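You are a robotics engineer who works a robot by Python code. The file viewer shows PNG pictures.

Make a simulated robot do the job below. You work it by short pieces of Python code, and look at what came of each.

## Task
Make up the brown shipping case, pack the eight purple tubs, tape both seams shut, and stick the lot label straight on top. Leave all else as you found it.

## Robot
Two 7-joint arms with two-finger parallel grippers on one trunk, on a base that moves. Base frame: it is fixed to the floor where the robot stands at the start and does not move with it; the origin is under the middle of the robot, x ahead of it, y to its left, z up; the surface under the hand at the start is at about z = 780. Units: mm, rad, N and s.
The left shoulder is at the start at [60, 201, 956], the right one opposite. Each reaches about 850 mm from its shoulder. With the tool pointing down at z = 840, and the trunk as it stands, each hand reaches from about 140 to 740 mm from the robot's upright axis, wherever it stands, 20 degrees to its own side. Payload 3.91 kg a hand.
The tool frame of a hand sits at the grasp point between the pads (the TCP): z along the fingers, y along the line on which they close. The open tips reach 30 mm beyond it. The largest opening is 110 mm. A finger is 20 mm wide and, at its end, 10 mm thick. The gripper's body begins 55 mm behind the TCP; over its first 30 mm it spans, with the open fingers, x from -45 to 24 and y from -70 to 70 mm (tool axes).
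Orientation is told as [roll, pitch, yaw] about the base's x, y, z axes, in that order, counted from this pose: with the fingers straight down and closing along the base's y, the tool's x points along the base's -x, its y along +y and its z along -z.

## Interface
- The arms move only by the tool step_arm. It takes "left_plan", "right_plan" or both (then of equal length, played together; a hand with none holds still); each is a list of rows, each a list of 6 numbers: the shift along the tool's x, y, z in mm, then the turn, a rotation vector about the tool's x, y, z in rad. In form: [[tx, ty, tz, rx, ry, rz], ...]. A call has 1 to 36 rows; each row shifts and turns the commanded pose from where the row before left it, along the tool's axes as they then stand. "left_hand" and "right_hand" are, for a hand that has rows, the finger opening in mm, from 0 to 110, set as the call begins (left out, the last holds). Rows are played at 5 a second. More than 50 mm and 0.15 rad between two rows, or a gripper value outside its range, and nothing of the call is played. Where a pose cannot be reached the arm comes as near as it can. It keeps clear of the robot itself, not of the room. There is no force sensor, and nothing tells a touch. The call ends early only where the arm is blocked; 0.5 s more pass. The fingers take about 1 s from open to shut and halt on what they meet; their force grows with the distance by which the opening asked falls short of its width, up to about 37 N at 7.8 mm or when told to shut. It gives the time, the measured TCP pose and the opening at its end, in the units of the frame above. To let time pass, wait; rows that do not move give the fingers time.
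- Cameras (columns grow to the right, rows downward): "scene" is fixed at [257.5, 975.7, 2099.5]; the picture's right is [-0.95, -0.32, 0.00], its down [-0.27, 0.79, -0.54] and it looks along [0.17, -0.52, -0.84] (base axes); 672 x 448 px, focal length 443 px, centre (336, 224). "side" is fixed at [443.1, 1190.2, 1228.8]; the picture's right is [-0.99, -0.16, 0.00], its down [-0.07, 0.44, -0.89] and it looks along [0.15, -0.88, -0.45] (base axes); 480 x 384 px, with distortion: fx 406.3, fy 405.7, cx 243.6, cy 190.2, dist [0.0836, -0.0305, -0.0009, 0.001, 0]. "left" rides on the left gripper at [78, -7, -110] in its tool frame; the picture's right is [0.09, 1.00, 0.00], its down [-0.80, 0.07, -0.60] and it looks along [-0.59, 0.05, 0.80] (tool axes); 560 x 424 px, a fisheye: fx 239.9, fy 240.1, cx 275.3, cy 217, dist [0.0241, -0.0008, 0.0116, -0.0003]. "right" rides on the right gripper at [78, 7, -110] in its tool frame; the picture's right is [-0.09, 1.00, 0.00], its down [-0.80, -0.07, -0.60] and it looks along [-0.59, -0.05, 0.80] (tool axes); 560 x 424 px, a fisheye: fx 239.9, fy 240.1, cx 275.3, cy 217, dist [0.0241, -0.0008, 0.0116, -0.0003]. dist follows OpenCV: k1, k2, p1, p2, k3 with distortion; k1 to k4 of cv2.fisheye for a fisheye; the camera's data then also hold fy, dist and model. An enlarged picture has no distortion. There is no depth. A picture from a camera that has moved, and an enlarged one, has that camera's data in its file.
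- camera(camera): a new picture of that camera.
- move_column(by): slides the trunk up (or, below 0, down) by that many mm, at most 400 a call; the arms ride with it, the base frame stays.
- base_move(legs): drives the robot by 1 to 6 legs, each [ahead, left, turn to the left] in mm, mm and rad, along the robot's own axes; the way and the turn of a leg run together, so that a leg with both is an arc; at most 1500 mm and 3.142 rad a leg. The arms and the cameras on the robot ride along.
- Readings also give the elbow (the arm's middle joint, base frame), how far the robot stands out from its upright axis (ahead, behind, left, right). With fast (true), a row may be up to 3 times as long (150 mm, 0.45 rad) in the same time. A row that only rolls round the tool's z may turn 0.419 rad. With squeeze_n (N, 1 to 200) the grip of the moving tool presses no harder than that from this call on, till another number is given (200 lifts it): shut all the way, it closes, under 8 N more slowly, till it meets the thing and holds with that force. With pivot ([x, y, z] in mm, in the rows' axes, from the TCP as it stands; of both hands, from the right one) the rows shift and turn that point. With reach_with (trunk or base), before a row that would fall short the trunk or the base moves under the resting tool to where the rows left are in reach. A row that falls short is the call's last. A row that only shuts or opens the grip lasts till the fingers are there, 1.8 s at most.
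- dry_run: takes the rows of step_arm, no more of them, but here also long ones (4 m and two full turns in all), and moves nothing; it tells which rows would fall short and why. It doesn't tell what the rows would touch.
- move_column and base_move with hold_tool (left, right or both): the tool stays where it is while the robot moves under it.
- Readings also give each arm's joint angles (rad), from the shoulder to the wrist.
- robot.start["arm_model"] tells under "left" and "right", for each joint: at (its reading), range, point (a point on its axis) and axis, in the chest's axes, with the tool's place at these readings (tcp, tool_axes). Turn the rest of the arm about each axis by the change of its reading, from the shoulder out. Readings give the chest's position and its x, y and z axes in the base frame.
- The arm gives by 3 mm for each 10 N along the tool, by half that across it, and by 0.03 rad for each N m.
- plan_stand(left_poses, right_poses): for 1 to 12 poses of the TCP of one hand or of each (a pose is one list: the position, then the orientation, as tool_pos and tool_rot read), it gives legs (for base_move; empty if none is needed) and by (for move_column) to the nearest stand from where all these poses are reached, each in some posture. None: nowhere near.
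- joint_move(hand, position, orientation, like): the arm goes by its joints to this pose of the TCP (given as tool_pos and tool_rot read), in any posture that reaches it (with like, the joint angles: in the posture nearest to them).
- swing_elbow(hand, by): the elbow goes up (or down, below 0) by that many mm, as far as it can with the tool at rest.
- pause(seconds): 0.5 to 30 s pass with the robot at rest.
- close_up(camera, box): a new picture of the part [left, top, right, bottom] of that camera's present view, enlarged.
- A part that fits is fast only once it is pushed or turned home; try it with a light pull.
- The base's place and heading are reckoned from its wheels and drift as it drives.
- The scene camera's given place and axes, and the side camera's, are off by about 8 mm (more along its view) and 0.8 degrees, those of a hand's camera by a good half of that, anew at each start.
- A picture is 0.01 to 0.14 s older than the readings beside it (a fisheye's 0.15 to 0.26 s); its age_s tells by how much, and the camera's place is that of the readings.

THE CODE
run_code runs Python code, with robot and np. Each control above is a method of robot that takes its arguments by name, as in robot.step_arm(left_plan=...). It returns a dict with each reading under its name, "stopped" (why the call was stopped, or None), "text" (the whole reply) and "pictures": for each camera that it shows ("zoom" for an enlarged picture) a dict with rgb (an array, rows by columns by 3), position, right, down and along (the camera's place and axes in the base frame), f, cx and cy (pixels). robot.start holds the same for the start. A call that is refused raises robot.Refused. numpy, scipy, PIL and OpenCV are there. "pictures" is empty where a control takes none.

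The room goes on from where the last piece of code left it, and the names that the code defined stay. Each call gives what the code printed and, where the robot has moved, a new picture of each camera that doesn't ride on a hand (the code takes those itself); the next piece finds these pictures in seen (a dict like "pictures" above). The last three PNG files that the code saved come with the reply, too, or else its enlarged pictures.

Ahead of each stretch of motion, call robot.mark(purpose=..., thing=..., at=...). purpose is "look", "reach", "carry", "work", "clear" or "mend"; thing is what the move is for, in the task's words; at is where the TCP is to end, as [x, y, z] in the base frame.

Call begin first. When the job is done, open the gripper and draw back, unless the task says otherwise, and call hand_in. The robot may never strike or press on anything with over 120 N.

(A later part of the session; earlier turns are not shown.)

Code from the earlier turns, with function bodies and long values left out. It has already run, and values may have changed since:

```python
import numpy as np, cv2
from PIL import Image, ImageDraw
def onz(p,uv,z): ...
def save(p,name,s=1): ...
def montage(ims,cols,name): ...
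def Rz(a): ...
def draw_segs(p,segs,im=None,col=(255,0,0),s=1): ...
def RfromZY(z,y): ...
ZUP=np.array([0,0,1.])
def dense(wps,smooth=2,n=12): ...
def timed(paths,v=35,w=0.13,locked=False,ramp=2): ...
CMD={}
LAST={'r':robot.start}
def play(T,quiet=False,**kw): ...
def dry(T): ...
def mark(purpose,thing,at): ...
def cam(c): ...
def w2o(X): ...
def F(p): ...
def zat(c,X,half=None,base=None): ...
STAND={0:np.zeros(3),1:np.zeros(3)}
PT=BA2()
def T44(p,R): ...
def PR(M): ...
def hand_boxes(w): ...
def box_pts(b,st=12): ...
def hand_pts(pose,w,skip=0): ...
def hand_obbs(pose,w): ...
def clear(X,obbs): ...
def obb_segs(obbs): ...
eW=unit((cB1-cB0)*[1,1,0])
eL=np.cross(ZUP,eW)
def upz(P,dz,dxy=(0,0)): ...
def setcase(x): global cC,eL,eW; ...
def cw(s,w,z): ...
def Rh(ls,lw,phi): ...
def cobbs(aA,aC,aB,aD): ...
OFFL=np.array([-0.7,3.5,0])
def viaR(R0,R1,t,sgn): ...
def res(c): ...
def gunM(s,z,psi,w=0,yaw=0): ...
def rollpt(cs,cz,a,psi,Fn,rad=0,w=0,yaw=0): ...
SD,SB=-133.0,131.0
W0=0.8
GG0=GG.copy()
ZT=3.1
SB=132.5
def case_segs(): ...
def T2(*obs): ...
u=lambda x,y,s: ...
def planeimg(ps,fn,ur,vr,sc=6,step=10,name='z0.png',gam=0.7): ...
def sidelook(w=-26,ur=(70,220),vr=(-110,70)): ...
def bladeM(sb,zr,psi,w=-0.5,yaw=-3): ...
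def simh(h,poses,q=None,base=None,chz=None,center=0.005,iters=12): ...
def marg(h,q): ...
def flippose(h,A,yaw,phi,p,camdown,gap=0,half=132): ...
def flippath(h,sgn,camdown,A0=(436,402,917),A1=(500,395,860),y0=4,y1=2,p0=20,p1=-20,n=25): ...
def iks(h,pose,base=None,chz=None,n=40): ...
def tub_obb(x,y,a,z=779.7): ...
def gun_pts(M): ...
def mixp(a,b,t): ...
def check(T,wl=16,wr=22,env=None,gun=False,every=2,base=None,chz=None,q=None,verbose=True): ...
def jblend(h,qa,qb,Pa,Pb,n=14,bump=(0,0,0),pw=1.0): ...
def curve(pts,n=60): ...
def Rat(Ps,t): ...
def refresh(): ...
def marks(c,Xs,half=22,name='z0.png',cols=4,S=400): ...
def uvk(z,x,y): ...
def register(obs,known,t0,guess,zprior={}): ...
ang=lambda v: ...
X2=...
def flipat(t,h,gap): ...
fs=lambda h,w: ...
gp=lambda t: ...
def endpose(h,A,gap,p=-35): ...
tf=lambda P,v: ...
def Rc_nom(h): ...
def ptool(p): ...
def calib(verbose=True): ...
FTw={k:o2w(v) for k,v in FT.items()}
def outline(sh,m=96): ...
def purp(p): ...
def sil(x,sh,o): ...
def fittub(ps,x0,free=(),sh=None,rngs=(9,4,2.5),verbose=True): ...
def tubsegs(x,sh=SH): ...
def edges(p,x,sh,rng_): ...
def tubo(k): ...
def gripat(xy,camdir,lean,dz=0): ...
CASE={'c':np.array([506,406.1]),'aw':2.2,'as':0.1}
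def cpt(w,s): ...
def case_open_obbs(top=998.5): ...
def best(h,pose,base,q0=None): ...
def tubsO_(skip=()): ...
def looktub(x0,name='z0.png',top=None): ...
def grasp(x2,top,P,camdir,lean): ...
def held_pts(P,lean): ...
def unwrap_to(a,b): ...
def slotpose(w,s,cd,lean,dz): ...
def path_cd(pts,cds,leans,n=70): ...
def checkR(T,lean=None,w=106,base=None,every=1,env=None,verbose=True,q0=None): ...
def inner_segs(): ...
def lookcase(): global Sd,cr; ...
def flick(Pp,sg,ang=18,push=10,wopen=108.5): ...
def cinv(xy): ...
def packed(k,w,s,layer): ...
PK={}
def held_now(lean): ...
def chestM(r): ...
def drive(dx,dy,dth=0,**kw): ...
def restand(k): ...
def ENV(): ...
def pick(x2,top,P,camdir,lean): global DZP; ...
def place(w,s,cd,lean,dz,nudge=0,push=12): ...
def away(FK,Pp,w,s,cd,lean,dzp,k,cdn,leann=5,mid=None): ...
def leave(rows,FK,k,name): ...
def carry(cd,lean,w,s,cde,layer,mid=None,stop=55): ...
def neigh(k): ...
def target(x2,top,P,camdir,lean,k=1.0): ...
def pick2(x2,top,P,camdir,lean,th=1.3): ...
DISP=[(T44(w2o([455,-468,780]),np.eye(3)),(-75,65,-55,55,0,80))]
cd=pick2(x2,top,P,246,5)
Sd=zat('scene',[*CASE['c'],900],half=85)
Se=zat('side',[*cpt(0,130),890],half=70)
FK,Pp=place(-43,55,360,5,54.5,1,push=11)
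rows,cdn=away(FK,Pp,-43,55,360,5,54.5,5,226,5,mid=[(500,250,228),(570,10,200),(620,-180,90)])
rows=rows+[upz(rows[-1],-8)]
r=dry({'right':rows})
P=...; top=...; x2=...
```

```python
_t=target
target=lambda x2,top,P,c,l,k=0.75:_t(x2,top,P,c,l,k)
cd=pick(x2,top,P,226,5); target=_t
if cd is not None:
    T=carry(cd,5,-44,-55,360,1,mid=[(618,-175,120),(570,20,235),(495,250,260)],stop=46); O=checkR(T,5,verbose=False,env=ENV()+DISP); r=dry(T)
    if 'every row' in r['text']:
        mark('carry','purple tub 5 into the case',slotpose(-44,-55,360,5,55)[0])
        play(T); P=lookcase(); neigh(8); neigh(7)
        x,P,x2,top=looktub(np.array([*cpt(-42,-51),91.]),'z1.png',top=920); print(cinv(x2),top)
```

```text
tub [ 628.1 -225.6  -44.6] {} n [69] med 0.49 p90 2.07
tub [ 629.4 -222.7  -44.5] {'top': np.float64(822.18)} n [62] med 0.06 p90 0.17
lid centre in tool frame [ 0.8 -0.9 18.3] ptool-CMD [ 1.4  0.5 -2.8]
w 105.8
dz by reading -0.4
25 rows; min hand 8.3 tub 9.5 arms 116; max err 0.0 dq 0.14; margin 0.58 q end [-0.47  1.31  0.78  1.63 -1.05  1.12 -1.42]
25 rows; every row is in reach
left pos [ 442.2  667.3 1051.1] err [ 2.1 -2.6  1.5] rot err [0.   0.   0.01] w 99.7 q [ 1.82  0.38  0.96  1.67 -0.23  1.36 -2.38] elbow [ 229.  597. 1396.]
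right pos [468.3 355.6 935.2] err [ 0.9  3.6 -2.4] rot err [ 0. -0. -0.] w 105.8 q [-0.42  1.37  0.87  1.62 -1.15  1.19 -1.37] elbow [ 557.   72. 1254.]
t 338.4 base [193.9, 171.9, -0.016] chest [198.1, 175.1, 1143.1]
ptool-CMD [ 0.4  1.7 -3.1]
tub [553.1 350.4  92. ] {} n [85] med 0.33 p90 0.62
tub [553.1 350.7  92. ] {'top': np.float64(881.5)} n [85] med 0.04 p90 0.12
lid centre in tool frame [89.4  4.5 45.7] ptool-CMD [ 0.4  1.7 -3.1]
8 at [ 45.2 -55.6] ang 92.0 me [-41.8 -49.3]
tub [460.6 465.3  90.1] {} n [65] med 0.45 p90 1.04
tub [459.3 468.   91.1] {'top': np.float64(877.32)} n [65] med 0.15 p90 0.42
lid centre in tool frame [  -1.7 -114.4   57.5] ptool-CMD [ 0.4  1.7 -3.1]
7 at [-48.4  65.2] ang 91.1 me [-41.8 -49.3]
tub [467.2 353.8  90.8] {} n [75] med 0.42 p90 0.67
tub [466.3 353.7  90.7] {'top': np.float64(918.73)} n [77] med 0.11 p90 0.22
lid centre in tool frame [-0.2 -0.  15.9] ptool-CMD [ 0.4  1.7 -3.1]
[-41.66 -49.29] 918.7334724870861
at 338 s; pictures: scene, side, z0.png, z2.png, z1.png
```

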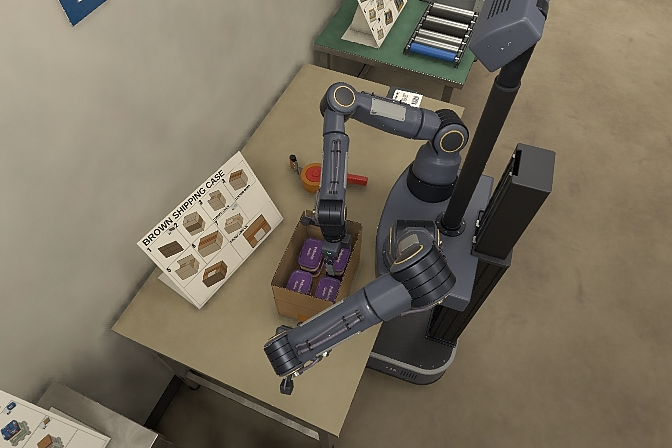

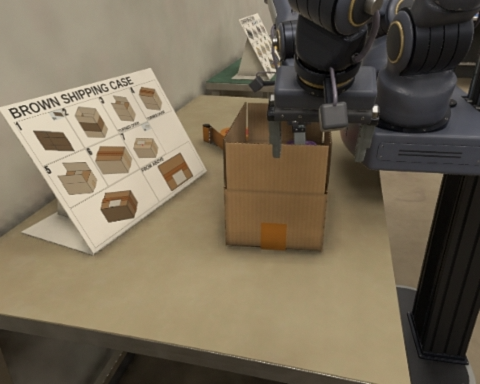

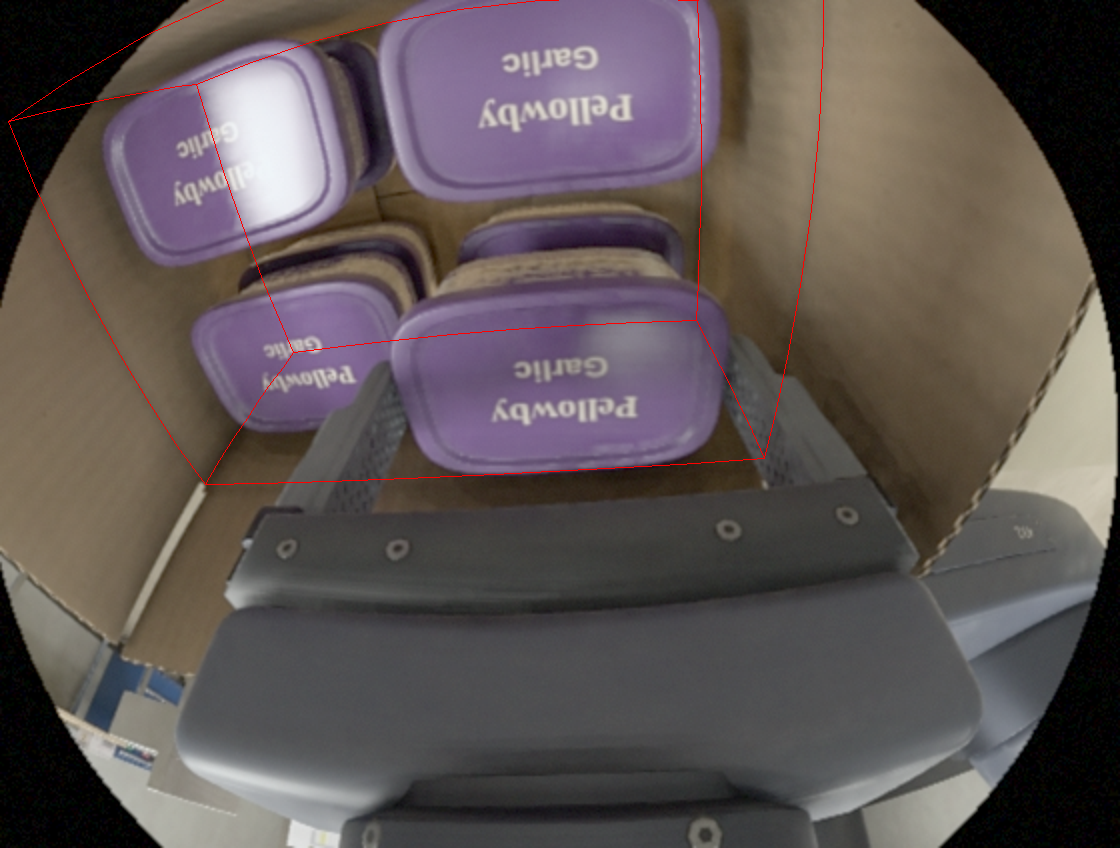

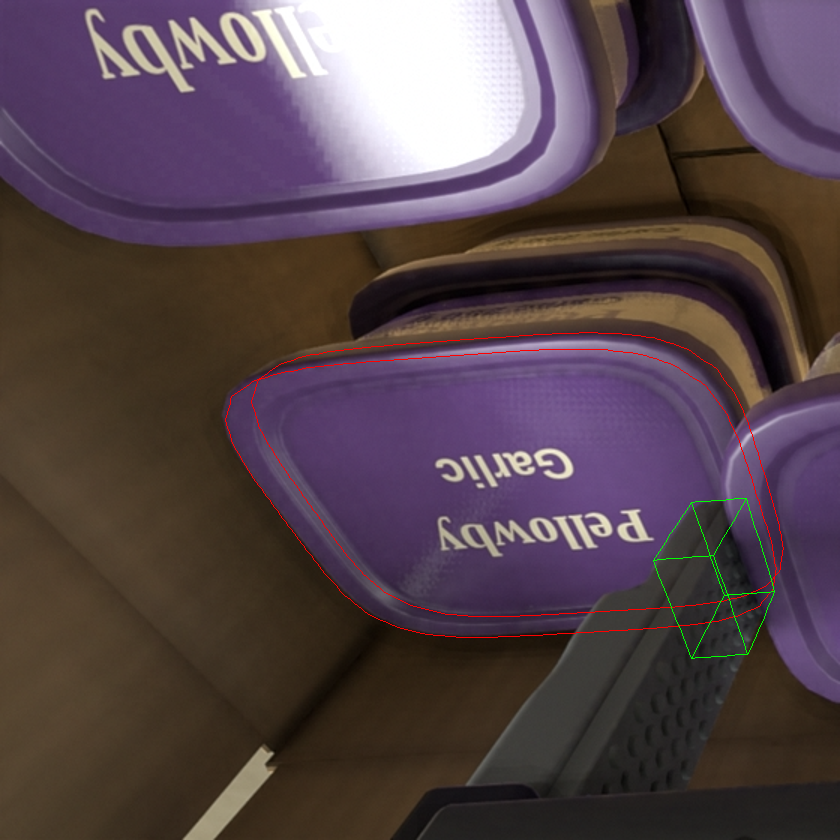

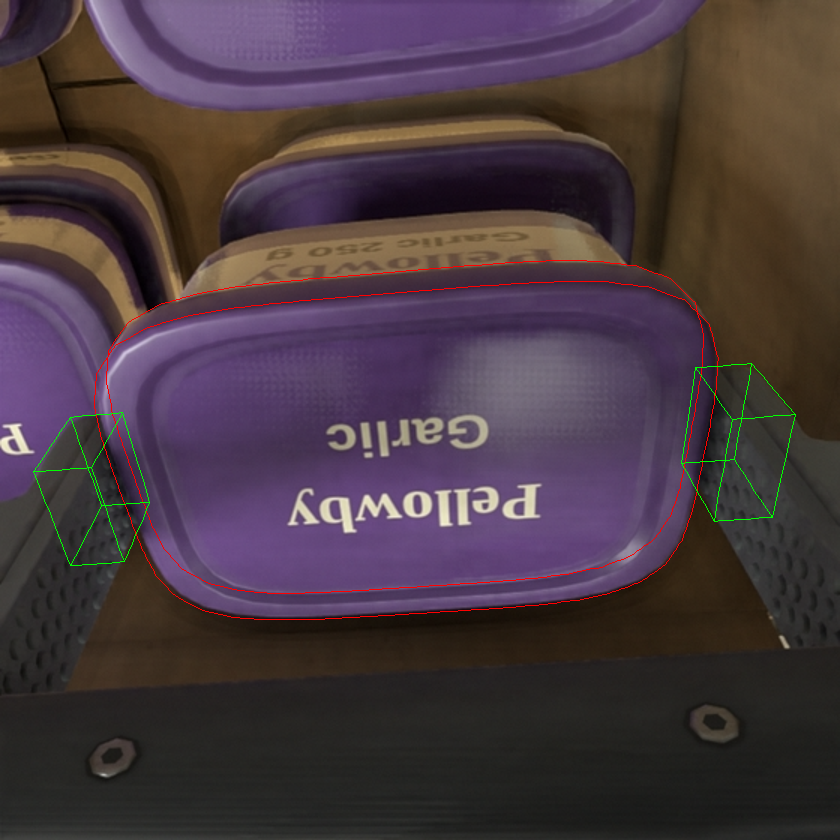

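```python
FK,Pp=place(-44.5,-58,360,5,55.5,0)
PK[5]=(-44,-56.5,91,1); restand(3)
```

```text
placed err [ 0.3  0.6 -0.1] dz read 55.4
w 110.1
at 340 s; pictures: scene, side
```

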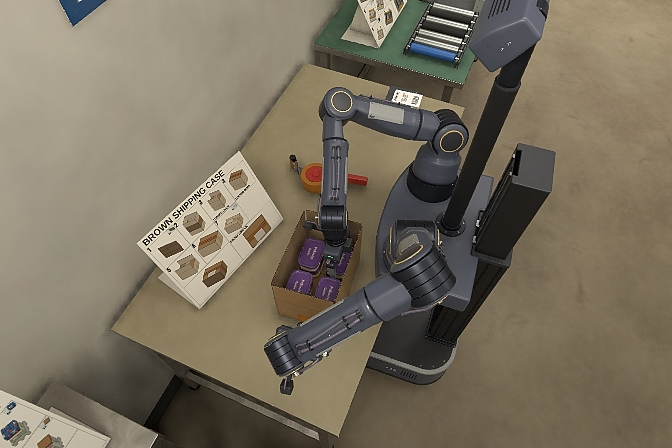

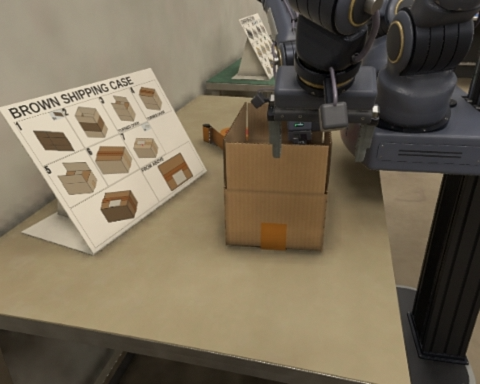

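```python
print(GG0.round(2),W0,SD,SB,ZT,OFFL)
def useCase(c,yaw,z=908.5): setcase([c[0],c[1],yaw,0,0,z])
useCase(CASE['c'],0.6); ZT=3.85; SB=132; SD=-132; W0=0
GWh=T44(w2o([770,-39.5,810]),Rz(np.radians(6.3))); 
def stroke():
    P=[gunM(-175,-40,98,0,1.5),rollpt(SD,-62,180,98,5,yaw=1.5),rollpt(SD,-30,180,97,5,yaw=1.5)]
    P+=[rollpt(SD+6,-6,a,ps,3,6) for a,ps in((180,96),(135,92),(90,86))]+[rollpt(s,0,90,ps,9) for s,ps in((-100,80),(-60,73),(-20,66),(20,61),(60,56),(105,49))]
    P+=[rollpt(SB-6,-6,a,ps,5,6) for a,ps in((90,46),(45,43),(0,41))]+[rollpt(SB,z,0,ps,6) for z,ps in((-30,41),(-62,42))]+[gunM(SB+12,-52,56)]
    return [PR(M@GG0) for M in P]
S_=dense(stroke(),0,3)
for base,chz in(([20,420,-0.0135],1140),([20,420,-0.0135],1060),([-20,435,-0.0135],1060),([40,450,-0.0135],1140),([-20,505,-0.0135],1055)):
    q0=simh('right',[S_[0]],[0.3,0.5,0.1,1.7,-0.8,1.5,1.5],base,chz,center=0.05,iters=80)[0][0]
    O=simh('right',S_,q0,base,chz,center=0.01)
    print(base,chz,'err',round(max(o[1] for o in O),1),'m',round(min(marg('right',o[0]) for o in O),2)); [print('    ',O[i][0].round(2),O[i][3][3].round()) for i in(0,15,33,len(O)-4,len(O)-1)]
    g=simh('right',[PR(GWh@GG0)],[0.65,1.29,-0.15,0.73,0.95,0.55,1.55],base,chz,center=0.02,iters=60)[0]; print('   gun',g[0].round(2),round(g[1]))
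    Lb=(w2o([397,-412,857]),RfromZY([0,-1,0],[0,0,1])); 
    for s in iks('right',Lb,base,chz,n=10)[:3]: print('   label',s[0].round(2))
```

```text
[[   0.71   -0.01    0.71 -207.52]
 [  -0.01   -1.     -0.     31.85]
 [   0.71   -0.     -0.71   10.03]
 [   0.      0.      0.      1.  ]] 0.8 -133.0 132.5 3.1 [-0.7  3.5  0. ]
[20, 420, -0.0135] 1140 err 0.0 m 0.33
     [ 0.9   0.34  0.87  2.18 -1.87  0.26  1.48] [ 143.   25. 1410.]
     [ 0.45  0.33  0.92  2.14 -1.6   0.77  1.41] [ 173.   61. 1423.]
     [-0.93  1.31  0.3   1.   -1.43  1.62  1.15] [ 272.  431. 1313.]
     [-1.11  1.68 -0.04  0.54 -1.16  1.59  0.96] [ 229.  510. 1211.]
     [-1.09  1.35 -0.04  1.   -1.11  1.35  1.24] [ 233.  464. 1311.]
   gun [ 1.21  1.18  0.77  1.54  1.04 -0.15  0.72] 0
   label [ 0.89  1.42 -0.27  0.78  0.81 -1.04  1.14]
   label [ 1.26  1.53  0.83  0.78 -0.05 -1.2   0.7 ]
   label [ 0.66  1.59 -1.03  0.78 -1.71  0.76 -1.84]
[20, 420, -0.0135] 1060 err 0.0 m 0.28
     [ 0.23  0.06  0.19  2.08 -0.39  0.24  0.17] [  93.   97. 1376.]
     [-0.22  0.1   0.23  1.98 -1.07  0.69  0.98] [ 106.  108. 1379.]
     [-1.06  1.2   0.09  0.9  -1.23  1.61  0.96] [ 233.  432. 1269.]
     [-1.16  1.56 -0.16  0.53 -1.03  1.62  0.83] [ 214.  506. 1170.]
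     [-1.16  1.25 -0.16  0.94 -0.97  1.39  1.06] [ 207.  455. 1262.]
   gun [1.05 0.87 0.55 1.64 1.22 0.   0.84] 0
   label [ 1.04  1.18  0.18  1.01  0.52 -1.16  0.95]
   label [ 0.69  1.24 -0.59  1.01  0.99 -0.92  1.25]
   label [ 1.36  1.38  1.    1.01 -0.04 -1.26  0.53]
[-20, 435, -0.0135] 1060 err 0.0 m 0.24
     [ 0.34  0.17  0.29  1.94 -0.4   0.27  0.14] [  87.  100. 1367.]
     [-0.25  0.18  0.1   1.87 -1.02  0.64  0.87] [  92.  132. 1378.]
     [-1.02  1.22  0.01  0.84 -1.19  1.53  0.89] [ 204.  444. 1263.]
     [-1.1   1.58 -0.19  0.46 -1.04  1.58  0.76] [ 194.  514. 1160.]
     [-1.09  1.26 -0.18  0.89 -0.98  1.35  1.  ] [ 187.  464. 1255.]
   gun [0.77 0.88 0.2  1.46 1.15 0.2  1.1 ] 0
   label [ 0.72  1.33 -0.58  0.77  1.14 -0.86  1.06]
   label [-2.02 -1.34 -2.54  0.77 -2.86  1.14 -2.47]
[40, 450, -0.0135] 1140 err 0.0 m 0.38
     [ 0.38  0.17  0.14  2.21 -1.01 -0.06  0.64] [ 148.  112. 1446.]
     [-1.44  0.42 -1.39  2.21 -0.29  0.09  0.32] [ 114.  270. 1477.]
     [-1.56  1.44 -0.98  1.21 -0.21  1.07  0.75] [ 103.  546. 1298.]
     [-1.41  1.65 -0.77  0.86 -0.38  1.29  0.87] [ 153.  569. 1229.]
     [-1.48  1.41 -0.77  1.21 -0.38  1.    1.  ] [ 131.  540. 1306.]
   gun [1.2  1.1  0.63 1.52 1.21 0.   0.62] 0
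   label [ 0.95  1.44 -0.28  0.68  0.79 -0.96  1.13]
   label [ 1.28  1.54  0.85  0.68 -0.08 -1.09  0.72]
   label [ 0.75  1.6  -1.07  0.68 -1.68  0.7  -1.85]
[-20, 505, -0.0135] 1055 err 0.0 m 0.46
     [ 0.6   0.17  0.37  1.84  0.04  0.36 -0.43] [  79.  158. 1358.]
     [ 0.02  0.1   0.18  1.86 -0.84  0.55  0.55] [  68.  186. 1371.]
     [-0.9   1.01  0.12  1.19 -1.31  1.49  1.01] [ 215.  449. 1301.]
     [-1.07  1.31 -0.15  0.98 -1.13  1.43  0.97] [ 197.  539. 1236.]
     [-1.04  1.06 -0.16  1.23 -1.09  1.24  1.11] [ 188.  482. 1298.]
   gun [ 0.73  0.91 -0.03  1.25  1.03  0.44  1.32] 0
at 340 s; pictures: none, as the robot has not moved
```

```python
def fingp(wd,fy):
    B=hand_boxes(wd); idx={1:(0,2),-1:(1,3),0:(0,1,2,3)}[fy]; c=np.array([0,fy*(wd/2+5),30.])
    return np.concatenate([box_pts(B[i],5) for i in idx])-c,c
def onflap(name,f,r,lat,R,wd,fy=0,gap=0):
    """finger fy on the outer face of a flap folded by f, r from the hinge; lat: place along the hinge"""
    hinge,e,L={'B':(cw(129,lat,-3.85),-eL,87.6),'D':(cw(-129,lat,-3.85),eL,87.6),'A':(cw(lat,90.5,0),-eW,91),'C':(cw(lat,-90.5,0),eW,91)}[name]
    f=np.radians(f); n=-e*np.cos(f)+ZUP*np.sin(f); d=ZUP*np.cos(f)+e*np.sin(f); X,c=fingp(wd,fy); X=X@R.T; m=(X@d+r<=L+1)
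    return (hinge+r*d+(3.85+gap-(X[m]@n).min())*n-R@c,R)
def flapO(aA,aC,aB,aD): 
    o=cobbs(-aA,-aC,aB,aD); o['body']=(o['body'][0],(-94.5,94.5,-133,133,-129,-26)); return o
QB=[-22,490,-0.0135]; QZ=1055
RrD=Rh(-42,0,180); RlB=Rh(0,-10,0); RrC=Rh(-22,-32,180); RlA=Rh(38,0,90)
print('tool y of left', RlB[:,1].round(2), RlA[:,1].round(2), RlA[:,0].round(2))
def rep(Pl,wl,Pr,wr,o,tag=''):
    hl=hand_pts(Pl,wl); hr=hand_pts(Pr,wr)
    print(tag,'L',{k:round(clear(hl,[v])) for k,v in o.items()},'R',{k:round(clear(hr,[v])) for k,v in o.items()},'hands',round(clear(hl,hand_obbs(Pr,wr))))
for f in(0,30,60,92):
    rep(onflap('B',f,69,42,RlB,110,1),110,onflap('D',min(f+40,92),52,-28,RrD,6),6,flapO(0,0,f,min(f+40,92)),f'minors {f}')
PlB=onflap('B',92,69,42,RlB,110,1)
for f in(0,30,60,90):
    rep(PlB,110,onflap('C',f,66,-78,RrC,6),6,flapO(0,f,92,92),f'near {f}')
PrC=onflap('C',90,66,-78,RrC,6)
for f in(0,30,60,90):
    rep(onflap('A',f,60,62,RlA,50,1),50,PrC,6,flapO(f,90,90,90),f'far {f}')
for nm,h,P in(('RD','right',onflap('D',45,52,-28,RrD,6)),('RC','right',PrC),('LB','left',PlB),('LB0','left',onflap('B',0,69,42,RlB,110,1)),('LA0','left',onflap('A',0,60,62,RlA,50,1)),('LA','left',onflap('A',90,60,62,RlA,50,1))):
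    print(nm,P[0].round(),[ (s[0].round(2).tolist(),s[3][3].round().tolist()) for s in iks(h,P,QB,QZ,n=8) if s[0][5]>0 and s[0][1]>0][:2])
```

```text
tool y of left [-0.01  1.   -0.  ] [ 1.    0.01 -0.  ] [-0.01  0.79 -0.62]
minors 0 L {'body': 89, 'An': 39, 'Cn': 84, 'Bn': 0, 'Dn': 83} R {'body': 57, 'An': 74, 'Cn': 38, 'Bn': 219, 'Dn': 0} hands 114
minors 30 L {'body': 85, 'An': 39, 'Cn': 79, 'Bn': 0, 'Dn': 39} R {'body': 39, 'An': 51, 'Cn': 20, 'Bn': 164, 'Dn': 0} hands 70
minors 60 L {'body': 62, 'An': 39, 'Cn': 56, 'Bn': 0, 'Dn': 38} R {'body': 25, 'An': 37, 'Cn': 17, 'Bn': 122, 'Dn': 0} hands 34
minors 92 L {'body': 24, 'An': 20, 'Cn': 21, 'Bn': 0, 'Dn': 0} R {'body': 25, 'An': 37, 'Cn': 17, 'Bn': 110, 'Dn': 0} hands 19
near 0 L {'body': 24, 'An': 20, 'Cn': 21, 'Bn': 0, 'Dn': 0} R {'body': 85, 'An': 185, 'Cn': 0, 'Bn': 129, 'Dn': 63} hands 56
near 30 L {'body': 24, 'An': 20, 'Cn': 32, 'Bn': 0, 'Dn': 0} R {'body': 80, 'An': 149, 'Cn': 0, 'Bn': 125, 'Dn': 55} hands 33
near 60 L {'body': 24, 'An': 20, 'Cn': 34, 'Bn': 0, 'Dn': 0} R {'body': 57, 'An': 118, 'Cn': 0, 'Bn': 114, 'Dn': 32} hands 27
near 90 L {'body': 24, 'An': 20, 'Cn': 30, 'Bn': 0, 'Dn': 0} R {'body': 30, 'An': 105, 'Cn': 0, 'Bn': 107, 'Dn': 5} hands 28
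far 0 L {'body': 80, 'An': 0, 'Cn': 60, 'Bn': 54, 'Dn': 116} R {'body': 30, 'An': 105, 'Cn': 0, 'Bn': 107, 'Dn': 4} hands 138
far 30 L {'body': 77, 'An': 0, 'Cn': 48, 'Bn': 51, 'Dn': 115} R {'body': 30, 'An': 81, 'Cn': 0, 'Bn': 107, 'Dn': 4} hands 129
far 60 L {'body': 60, 'An': 0, 'Cn': 30, 'Bn': 34, 'Dn': 106} R {'body': 30, 'An': 37, 'Cn': 0, 'Bn': 107, 'Dn': 4} hands 123
far 90 L {'body': 30, 'An': 0, 'Cn': 0, 'Bn': 4, 'Dn': 97} R {'body': 30, 'An': 17, 'Cn': 0, 'Bn': 107, 'Dn': 4} hands 119
RD [481. 289. 967.] [([-0.14, 0.69, -0.55, 1.51, 0.74, 1.27, 2.48], [247.0, 225.0, 1310.0]), ([0.96, 1.24, 1.53, 1.51, -0.89, 1.37, -2.66], [213.0, 2.0, 1070.0])]
RC [469. 316. 946.] [([-0.44, 0.49, -0.59, 2.04, 1.17, 0.34, 1.94], [178.0, 248.0, 1358.0]), ([0.75, 0.61, 0.9, 2.04, -1.26, 0.4, -2.2], [171.0, 67.0, 1271.0])]
LB [545. 405. 938.] [([-0.52, 1.08, 0.06, 1.09, -0.51, 1.07, 0.82], [297.0, 601.0, 1256.0]), ([-0.9, 1.21, -0.76, 1.09, 0.37, 1.04, 0.36], [233.0, 495.0, 1252.0])]
LB0 [ 544.  483. 1003.] [([-0.77, 0.93, -0.57, 1.21, 0.07, 1.06, 0.37], [231.0, 579.0, 1311.0]), ([-0.43, 0.86, 0.07, 1.21, -0.5, 1.13, 0.7], [271.0, 662.0, 1300.0])]
LA0 [576. 486. 992.] [([-0.22, 0.91, -0.07, 1.12, 0.42, 1.07, -1.56], [300.0, 702.0, 1270.0])]
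LA [507. 485. 942.] [([0.11, 0.87, 0.45, 1.5, -0.05, 0.76, -1.34], [296.0, 788.0, 1252.0])]
at 340 s; pictures: none, as the robot has not moved
```

```python
RrD=Rh(-42,0,0); RlB=Rh(0,-10,180); RrC=Rh(-25,-30,50); RlA=Rh(38,0,90)
fyB=1 if RlB[:,1]@eL>0 else -1; fyA=1 if RlA[:,1]@eW>0 else -1
for f in(0,30,60,92):
    rep(onflap('B',f,69,42,RlB,110,fyB),110,onflap('D',min(f+40,92),52,-30,RrD,6),6,flapO(0,0,f,min(f+40,92)),f'minors {f}')
rep(onflap('B',0,69,42,RlB,110,fyB),110,onflap('D',0,52,-30,RrD,6),6,flapO(0,0,0,0),'start')
PlB=onflap('B',92,69,42,RlB,110,fyB)
for f in(0,30,60,90):
    rep(PlB,110,onflap('C',f,66,-82,RrC,6),6,flapO(0,f,92,92),f'near {f}')
PrC=onflap('C',90,66,-82,RrC,6)
for f in(0,30,60,90):
    rep(onflap('A',f,60,62,RlA,50,fyA),50,PrC,6,flapO(f,90,90,90),f'far {f}')
for nm,h,P in(('RD','right',onflap('D',45,52,-30,RrD,6)),('RC0','right',onflap('C',0,66,-82,RrC,6)),('RC','right',PrC),('LB','left',PlB),('LB0','left',onflap('B',0,69,42,RlB,110,fyB))):
    print(nm,P[0].round(),[ (s[0].round(2).tolist(),s[3][3].round().tolist()) for s in iks(h,P,QB,QZ,n=12) if s[0][5]>0 and s[0][1]>0][:3])
```

```text
minors 0 L {'body': 89, 'An': 39, 'Cn': 91, 'Bn': 0, 'Dn': 83} R {'body': 57, 'An': 83, 'Cn': 47, 'Bn': 219, 'Dn': 0} hands 114
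minors 30 L {'body': 85, 'An': 39, 'Cn': 88, 'Bn': 0, 'Dn': 39} R {'body': 39, 'An': 76, 'Cn': 37, 'Bn': 164, 'Dn': 0} hands 70
minors 60 L {'body': 62, 'An': 39, 'Cn': 78, 'Bn': 0, 'Dn': 38} R {'body': 25, 'An': 76, 'Cn': 32, 'Bn': 122, 'Dn': 0} hands 34
minors 92 L {'body': 24, 'An': 39, 'Cn': 70, 'Bn': 0, 'Dn': 0} R {'body': 25, 'An': 76, 'Cn': 32, 'Bn': 110, 'Dn': 0} hands 19
start L {'body': 89, 'An': 39, 'Cn': 91, 'Bn': 0, 'Dn': 137} R {'body': 68, 'An': 104, 'Cn': 51, 'Bn': 262, 'Dn': 0} hands 151
near 0 L {'body': 24, 'An': 39, 'Cn': 70, 'Bn': 0, 'Dn': 0} R {'body': 86, 'An': 185, 'Cn': 0, 'Bn': 135, 'Dn': 64} hands 87
near 30 L {'body': 24, 'An': 39, 'Cn': 27, 'Bn': 0, 'Dn': 0} R {'body': 81, 'An': 144, 'Cn': 0, 'Bn': 132, 'Dn': 57} hands 58
near 60 L {'body': 24, 'An': 39, 'Cn': 32, 'Bn': 0, 'Dn': 0} R {'body': 60, 'An': 114, 'Cn': 0, 'Bn': 121, 'Dn': 35} hands 38
near 90 L {'body': 24, 'An': 39, 'Cn': 30, 'Bn': 0, 'Dn': 0} R {'body': 30, 'An': 101, 'Cn': 0, 'Bn': 111, 'Dn': 5} hands 26
far 0 L {'body': 80, 'An': 0, 'Cn': 60, 'Bn': 54, 'Dn': 116} R {'body': 30, 'An': 101, 'Cn': 0, 'Bn': 111, 'Dn': 4} hands 142
far 30 L {'body': 77, 'An': 0, 'Cn': 48, 'Bn': 51, 'Dn': 115} R {'body': 30, 'An': 68, 'Cn': 0, 'Bn': 111, 'Dn': 4} hands 133
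far 60 L {'body': 60, 'An': 0, 'Cn': 30, 'Bn': 34, 'Dn': 106} R {'body': 30, 'An': 28, 'Cn': 0, 'Bn': 111, 'Dn': 4} hands 125
far 90 L {'body': 30, 'An': 0, 'Cn': 0, 'Bn': 4, 'Dn': 97} R {'body': 30, 'An': 18, 'Cn': 0, 'Bn': 111, 'Dn': 4} hands 122
RD [479. 289. 967.] [([0.8, 0.83, 0.94, 1.52, -0.29, 1.1, 0.08], [204.0, 39.0, 1209.0]), ([0.34, 0.63, 0.18, 1.52, 0.3, 1.11, -0.36], [220.0, 129.0, 1289.0])]
RC0 [386. 310. 999.] [([0.17, 0.11, 0.13, 2.24, 0.27, 0.34, 0.48], [67.0, 166.0, 1369.0])]
RC [470. 311. 944.] [([0.15, 0.44, 0.09, 2.0, 0.36, 0.25, 0.35], [174.0, 160.0, 1335.0]), ([0.59, 0.52, 0.64, 2.0, -0.64, 0.29, 1.25], [170.0, 97.0, 1299.0])]
LB [545. 405. 938.] [([-0.3, 1.14, 0.53, 1.09, -0.95, 1.22, -2.14], [333.0, 649.0, 1218.0])]
LB0 [ 544.  483. 1003.] [([-0.22, 0.91, 0.47, 1.21, -0.81, 1.24, -2.28], [299.0, 704.0, 1272.0])]
at 340 s; pictures: none, as the robot has not moved
```

```python
RrC=Rh(-30,-22,50)
c0,h0=chestM(LAST['r']); shift=np.array([-22-c0[0],490-c0[1],0]); print(shift)
RD0=onflap('D',0,52,-30,RrD,6,gap=32); print(RD0[0])
Pend=(RD0[0]-shift+[0,0,88],RrD); R0=CMD['right'][1]
pts=[CMD['right'][0],CMD['right'][0]+[0,0,28],slotpose(-40,-45,360,5,135)[0],slotpose(-36,-48,360,5,215)[0],(520,230,1085),(610,60,1085),Pend[0]]
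C=curve(pts,60); s=np.linspace(0,1,60)
D=[(p,viaR(R0,RrD,float(np.clip((t-0.2)/0.8,0,1)),1)) for p,t in zip(C,s)]; D[0]=CMD['right']
T=timed({'right':D},v=46,w=0.14,ramp=2); CUR=0; O=checkR(T,None,110,every=3,env=ENV()); r=dry(T)
```

```text
[-220.  315.    0.]
[479.84 209.71 978.94]
0 [465. 345. 914.] hand -1 tub 999 arms 116 err 0 dq 0.04 m 0.68 [-0.41  1.38  0.82  1.66 -1.17  1.13 -1.36]
3 [ 472.  357. 1035.] hand 19 tub 999 arms 116 err 0 dq 0.08 m 0.66 [-0.46  1.2   0.96  1.56 -0.96  1.35 -1.45]
6 [ 483.  332. 1072.] hand 43 tub 999 arms 130 err 0 dq 0.10 m 0.75 [-0.38  1.03  0.95  1.65 -0.86  1.26 -1.13]
9 [ 511.  252. 1084.] hand 64 tub 999 arms 187 err 0 dq 0.10 m 0.80 [-0.12  0.8   0.96  1.85 -0.76  1.11 -0.92]
12 [ 541.  186. 1085.] hand 82 tub 999 arms 251 err 0 dq 0.08 m 0.71 [ 0.13  0.65  0.95  1.94 -0.63  0.99 -0.79]
15 [ 575.  123. 1085.] hand 145 tub 999 arms 279 err 0 dq 0.08 m 0.71 [ 0.37  0.55  0.93  1.95 -0.48  0.94 -0.73]
18 [ 610.   61. 1085.] hand 186 tub 999 arms 279 err 0 dq 0.06 m 0.78 [ 0.56  0.52  0.88  1.87 -0.32  0.96 -0.67]
21 [ 643.   -2. 1082.] hand 187 tub 999 arms 279 err 0 dq 0.05 m 0.92 [ 0.67  0.54  0.79  1.74 -0.18  1.04 -0.56]
24 [ 677.  -64. 1074.] hand 183 tub 999 arms 279 err 0 dq 0.07 m 0.84 [ 0.72  0.62  0.69  1.54 -0.07  1.16 -0.39]
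27 [ 700. -105. 1067.] hand 190 tub 999 arms 279 err 0 dq 0.03 m 0.73 [ 0.73  0.7   0.61  1.37 -0.01  1.27 -0.24]
28 rows; min hand -0.6 tub 999.0 arms 116; max err 0.0 dq 0.12; margin 0.66 q end [ 0.73  0.7   0.61  1.37 -0.01  1.27 -0.24]
28 rows; every row is in reach
at 340 s; pictures: scene, side
```

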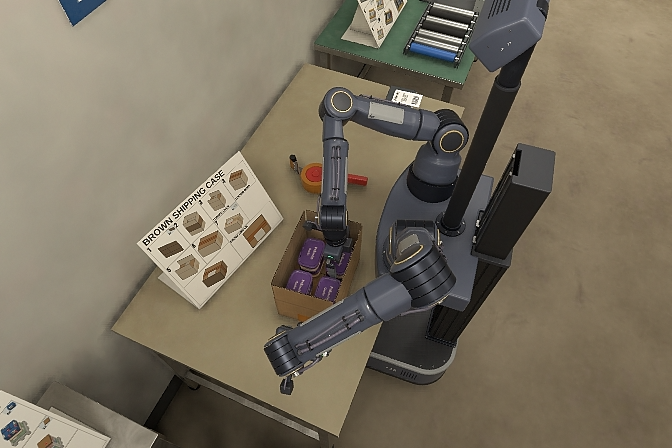

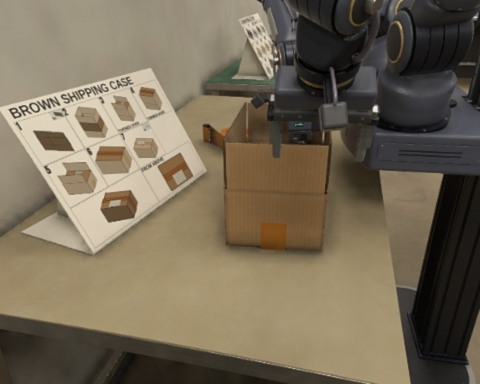

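```python
mark('clear','purple tub 5',T['right'][4][0]); play({'right':T['right'][:5]},quiet=True)
Sd=zat('scene',[*CASE['c'],900],half=85); Sd_packed=Sd
mark('reach','right short flap',RD0[0]); play({'right':T['right'][5:]},right_hand=6)
Sd=zat('scene',[*CASE['c'],900],half=85); save(Sd,'z0.png',1.6)
drive(shift[0],shift[1],0)
cl=cam('left'); cr=cam('right')
draw_segs(F(cl),obb_segs(case_open_obbs()),s=1.6).save('z1.png'); draw_segs(F(cr),obb_segs(case_open_obbs()),s=1.6).save('z2.png')
```

```text
left pos [ 442.8  666.2 1049.9] err [ 2.7 -3.7  0.3] rot err [0.   0.   0.01] w 99.7 q [ 1.82  0.39  0.96  1.66 -0.23  1.36 -2.38] elbow [ 230.  600. 1394.]
right pos [ 699.  -103.4 1066.8] err [-0.8  1.9 -0.1] rot err [ 0.   -0.01 -0.  ] w 5.9 q [ 0.84  0.75  0.8   1.39 -0.14  1.26 -0.14] elbow [ 406. -276. 1317.]
t 346.7 base [193.9, 171.9, -0.016] chest [197.2, 173.4, 1142.5]
left pos [ 224.3  979.8 1051.2] err [ 2.7 -3.7  0.3] rot err [0.   0.   0.01] w 99.7 q [ 1.82  0.39  0.96  1.66 -0.23  1.36 -2.38] elbow [  10.  914. 1392.]
right pos [ 479.   207.3 1066.8] err [-0.8  1.9 -0.1] rot err [ 0.   -0.01 -0.  ] w 5.9 q [ 0.84  0.75  0.8   1.39 -0.14  1.26 -0.14] elbow [ 180.   37. 1313.]
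t 349.2 base [-24.6, 489.5, -0.017] chest [-22.9, 488.3, 1142.2]
heading -0.01800165593148149
at 349 s; pictures: scene, side, z0.png, z1.png, z2.png
```

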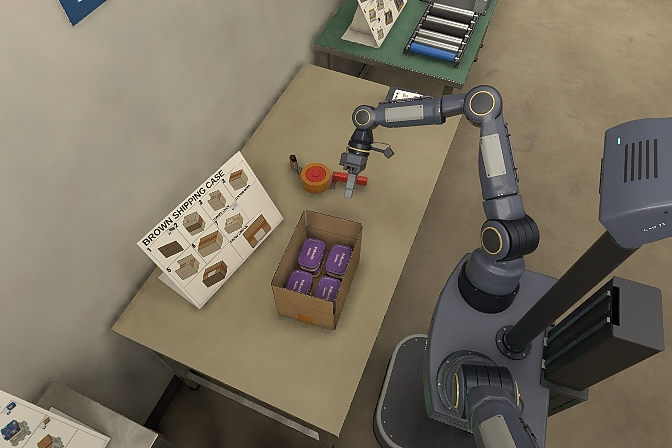

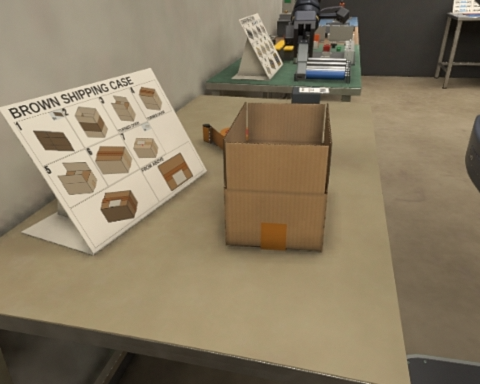

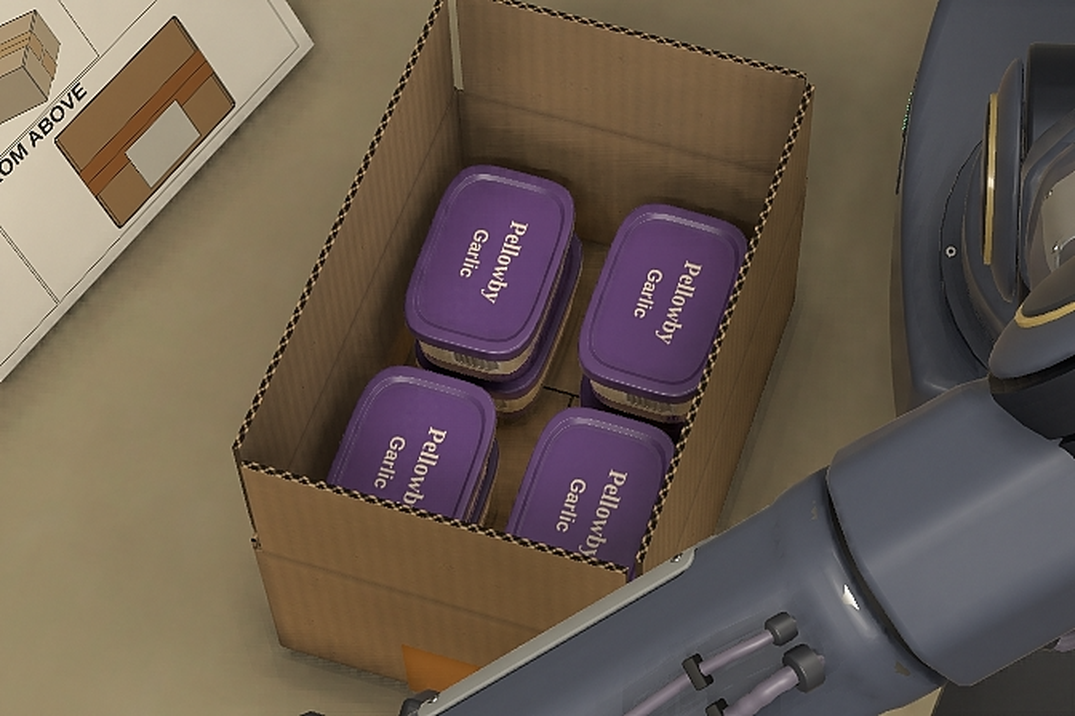

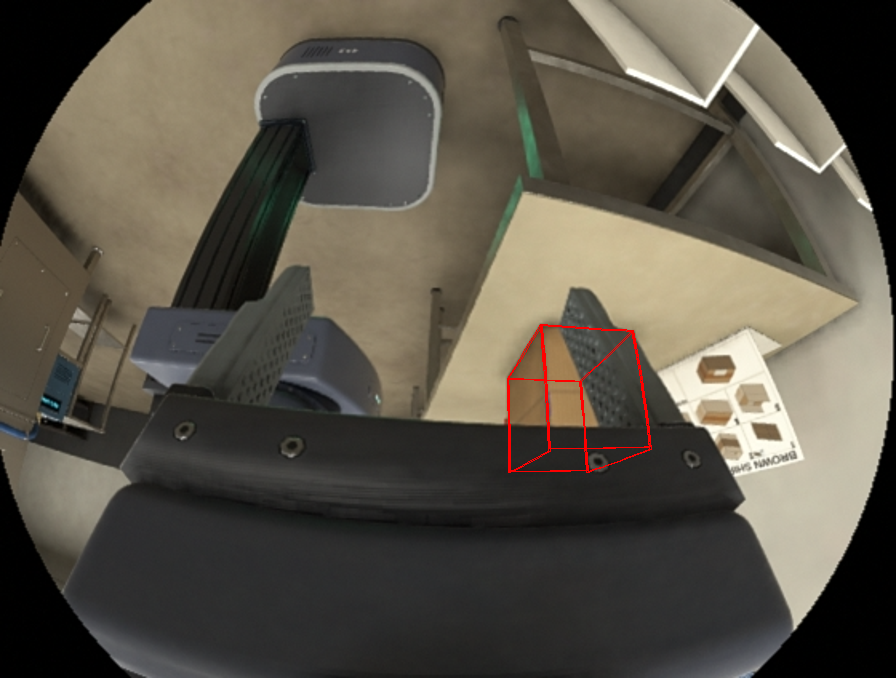

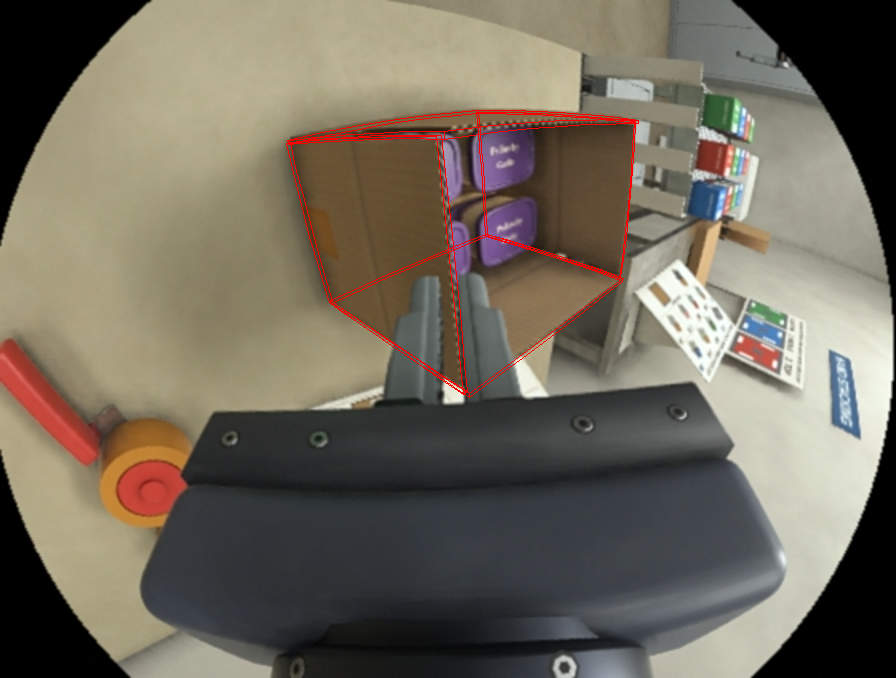

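```python
FTo={k:w2o(v) for k,v in FTw.items()}
MS=marks('scene',[FTo['nearL'],FTo['nearR'],FTo['farL'],FTo['farR'],w2o(X2['hub']),w2o(PT['roller'])],12,'z0.png',3,S=330)
MD=marks('side',[FTo['nearL'],FTo['nearR'],FTo['farL'],FTo['farR']],12,'z1.png',4,S=300)
MR=marks('right',[FTo['nearL'],FTo['nearR'],FTo['farL'],w2o(X2['hub'])],20,'z2.png',4); a_=Image.open('z2.png').copy()
ML=marks('left',[w2o(PT['tNL']),w2o(PT['cardLo'])],20,'z2.png',4); b_=Image.open('z2.png').copy(); montage([a_,b_],1,'z2.png')
```

```text
scene 0 pred 247 168
scene 1 pred 247 166
scene 2 pred 250 161
scene 3 pred 249 162
scene 4 pred 246 170
scene 5 pred 243 168
side 0 pred 189 146
side 1 pred 190 148
side 2 pred 186 153
side 3 pred 184 153
right 0 pred 182 220
right 1 pred 199 207
right 2 pred 192 209
right 3 pred 226 182
left 0 pred 193 208
left 1 pred 184 207
at 349 s; pictures: z0.png, z1.png, z2.png
```

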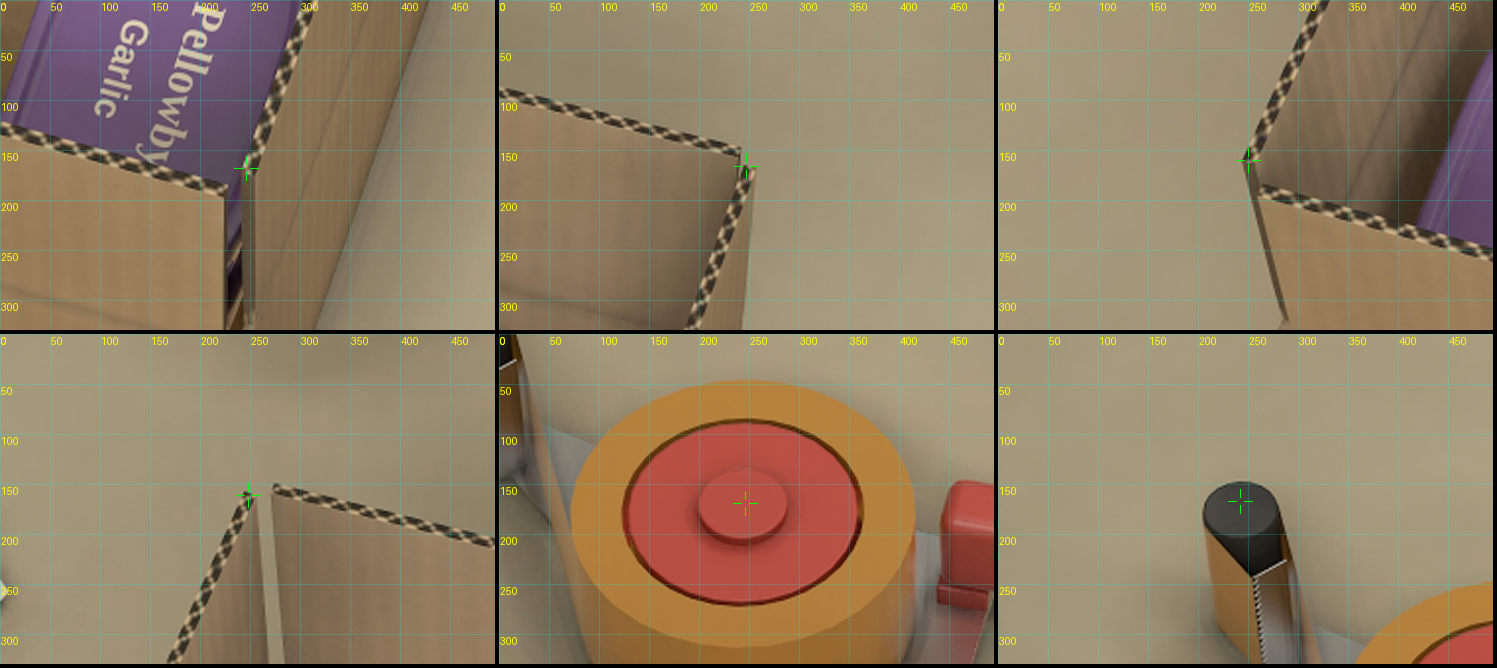

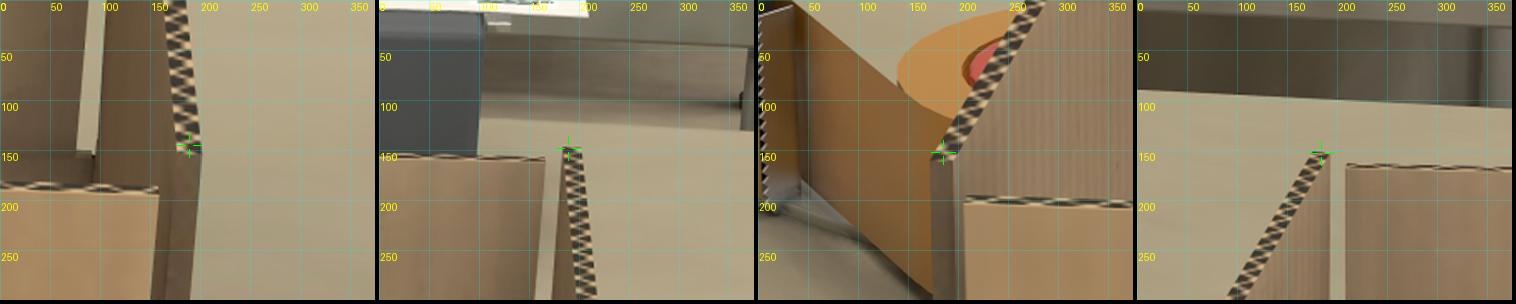

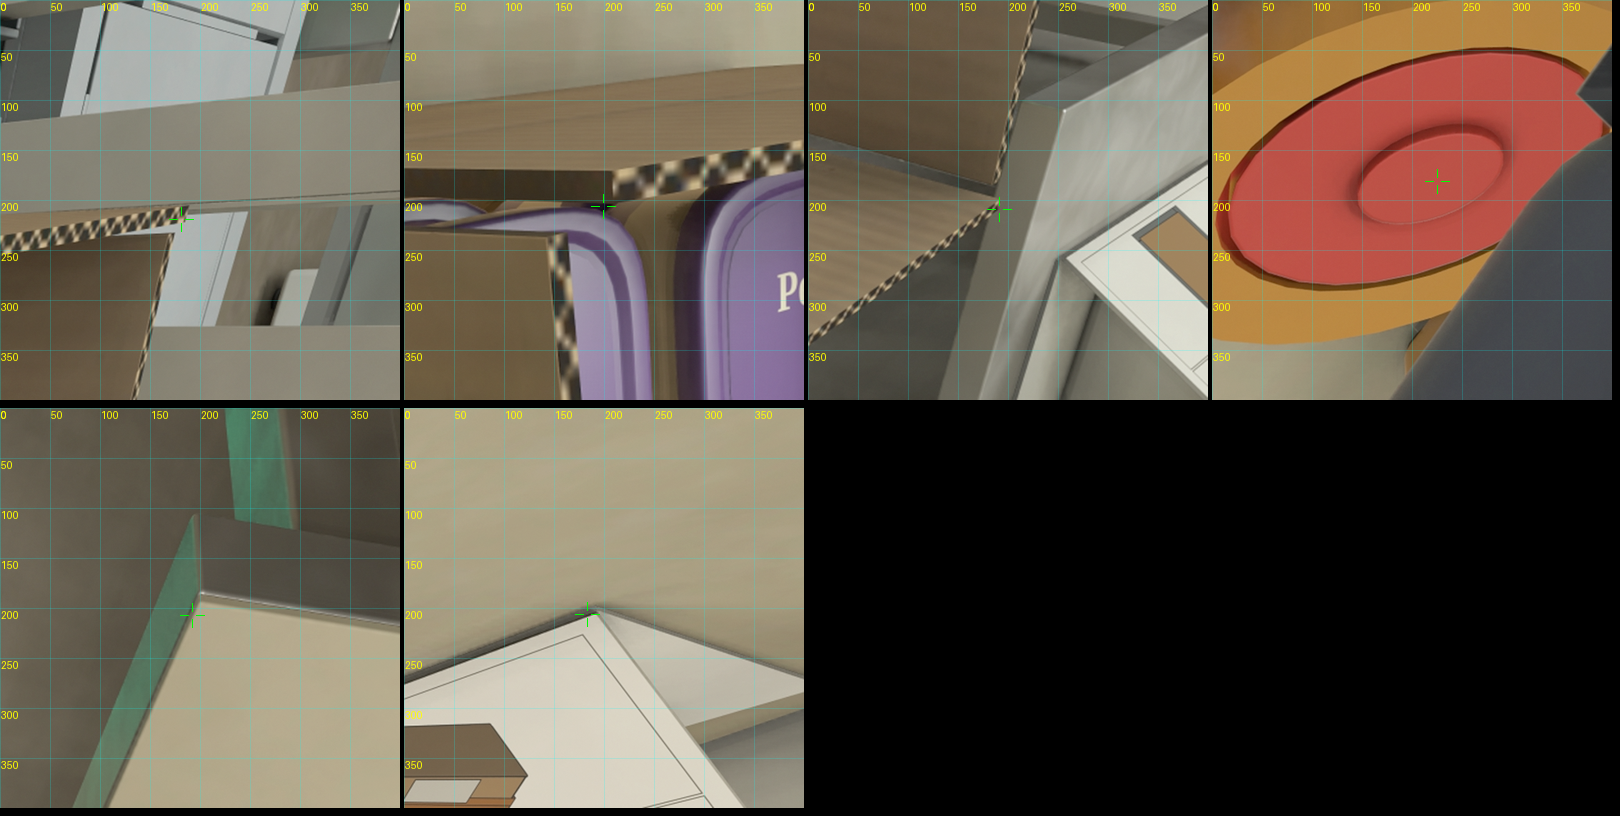

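```python
obs=[(MS[0],'nearL',uvk(MS[0],249,171)),(MS[1],'nearR',uvk(MS[1],249,167)),(MS[2],'farL',uvk(MS[2],250,164)),(MS[3],'farR',uvk(MS[3],250,161)),(MS[4],'hub',uvk(MS[4],244,169)),
(MD[0],'nearL',uvk(MD[0],189,154)),(MD[1],'nearR',uvk(MD[1],193,148)),(MD[2],'farL',uvk(MD[2],185,159)),(MD[3],'farR',uvk(MD[3],184,153)),
(MR[0],'nearL',uvk(MR[0],187,214)),(MR[1],'nearR',uvk(MR[1],209,186)),(MR[2],'farL',uvk(MR[2],190,205)),(MR[3],'hub',uvk(MR[3],219,179)),(ML[0],'tNL',uvk(ML[0],201,193)),(ML[1],'cardLo',uvk(ML[1],191,206))]
t4,X4=register(obs,{k:PT[k] for k in('cardLo','tNL')},STAND[3],{**{k:FTw[k] for k in('nearL','nearR','farL','farR')},'hub':X2['hub']},{'hub':839})
print(t4*[1,1,1000],STAND[3]*[1,1,1000]); STAND[4]=t4; restand(4)
K={k:w2o(v) for k,v in X4.items()}; print({k:v.round(1) for k,v in K.items()})
cc=np.mean([K[k] for k in('nearL','nearR','farL','farR')],0); ya=ang(K['nearL']+K['farL']-K['nearR']-K['farR'])-90; yw=ang(K['farL']+K['farR']-K['nearL']-K['nearR']); print(cc,ya,yw,CASE)
rol=onz(F(MS[5]),uvk(MS[5],243,175),836); print('roller',rol,'hub',K['hub'],'gun yaw',ang(rol-K['hub'])+np.degrees(np.arctan2(61,104.5)))
```

```text
scene nearL [ 0.1  0.1 -0. ]
scene nearR [-0.1 -0.2  0.1]
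scene farL [ 0.  -0.2  0.1]
scene farR [0.2 0.  0. ]
scene hub [-0.1 -0.6  0.4]
side nearL [-0.4 -0.1  0.2]
side nearR [ 0.1  0.1 -0.3]
side farL [-0.   0.1 -0.3]
side farR [-0.2 -0.  -0. ]
right nearL [ 0.5 -0.2 -0.4]
right nearR [-0.   0.3  0.3]
right farL [0.1 0.1 0.5]
right hub [ 0.2  1.2 -0.3]
left tNL [ 0.3 -0.6  0.6]
left cardLo [-1.  -0.9 -0.6]
[  0.56  10.99 -15.05] [ 3.37  5.58 -9.75]
{'nearL': array([417.1, 530.9, 997.6]), 'nearR': array([415.9, 278.5, 997.4]), 'farL': array([598.2, 536.5, 997.4]), 'farR': array([596.7, 284.2, 997.6]), 'hub': array([661.2,  14.1, 838.7])}
[506.97 407.54 997.49] -0.3115019862588184 1.803000349343478 {'c': array([507.1 , 407.33]), 'aw': np.float64(1.8960455193395935), 'as': np.float64(-0.20395448066040678)}
roller [771.11 -34.76 836.  ] hub [661.15  14.11 838.74] gun yaw 6.310104226009027
at 349 s; pictures: none, as the robot has not moved
```

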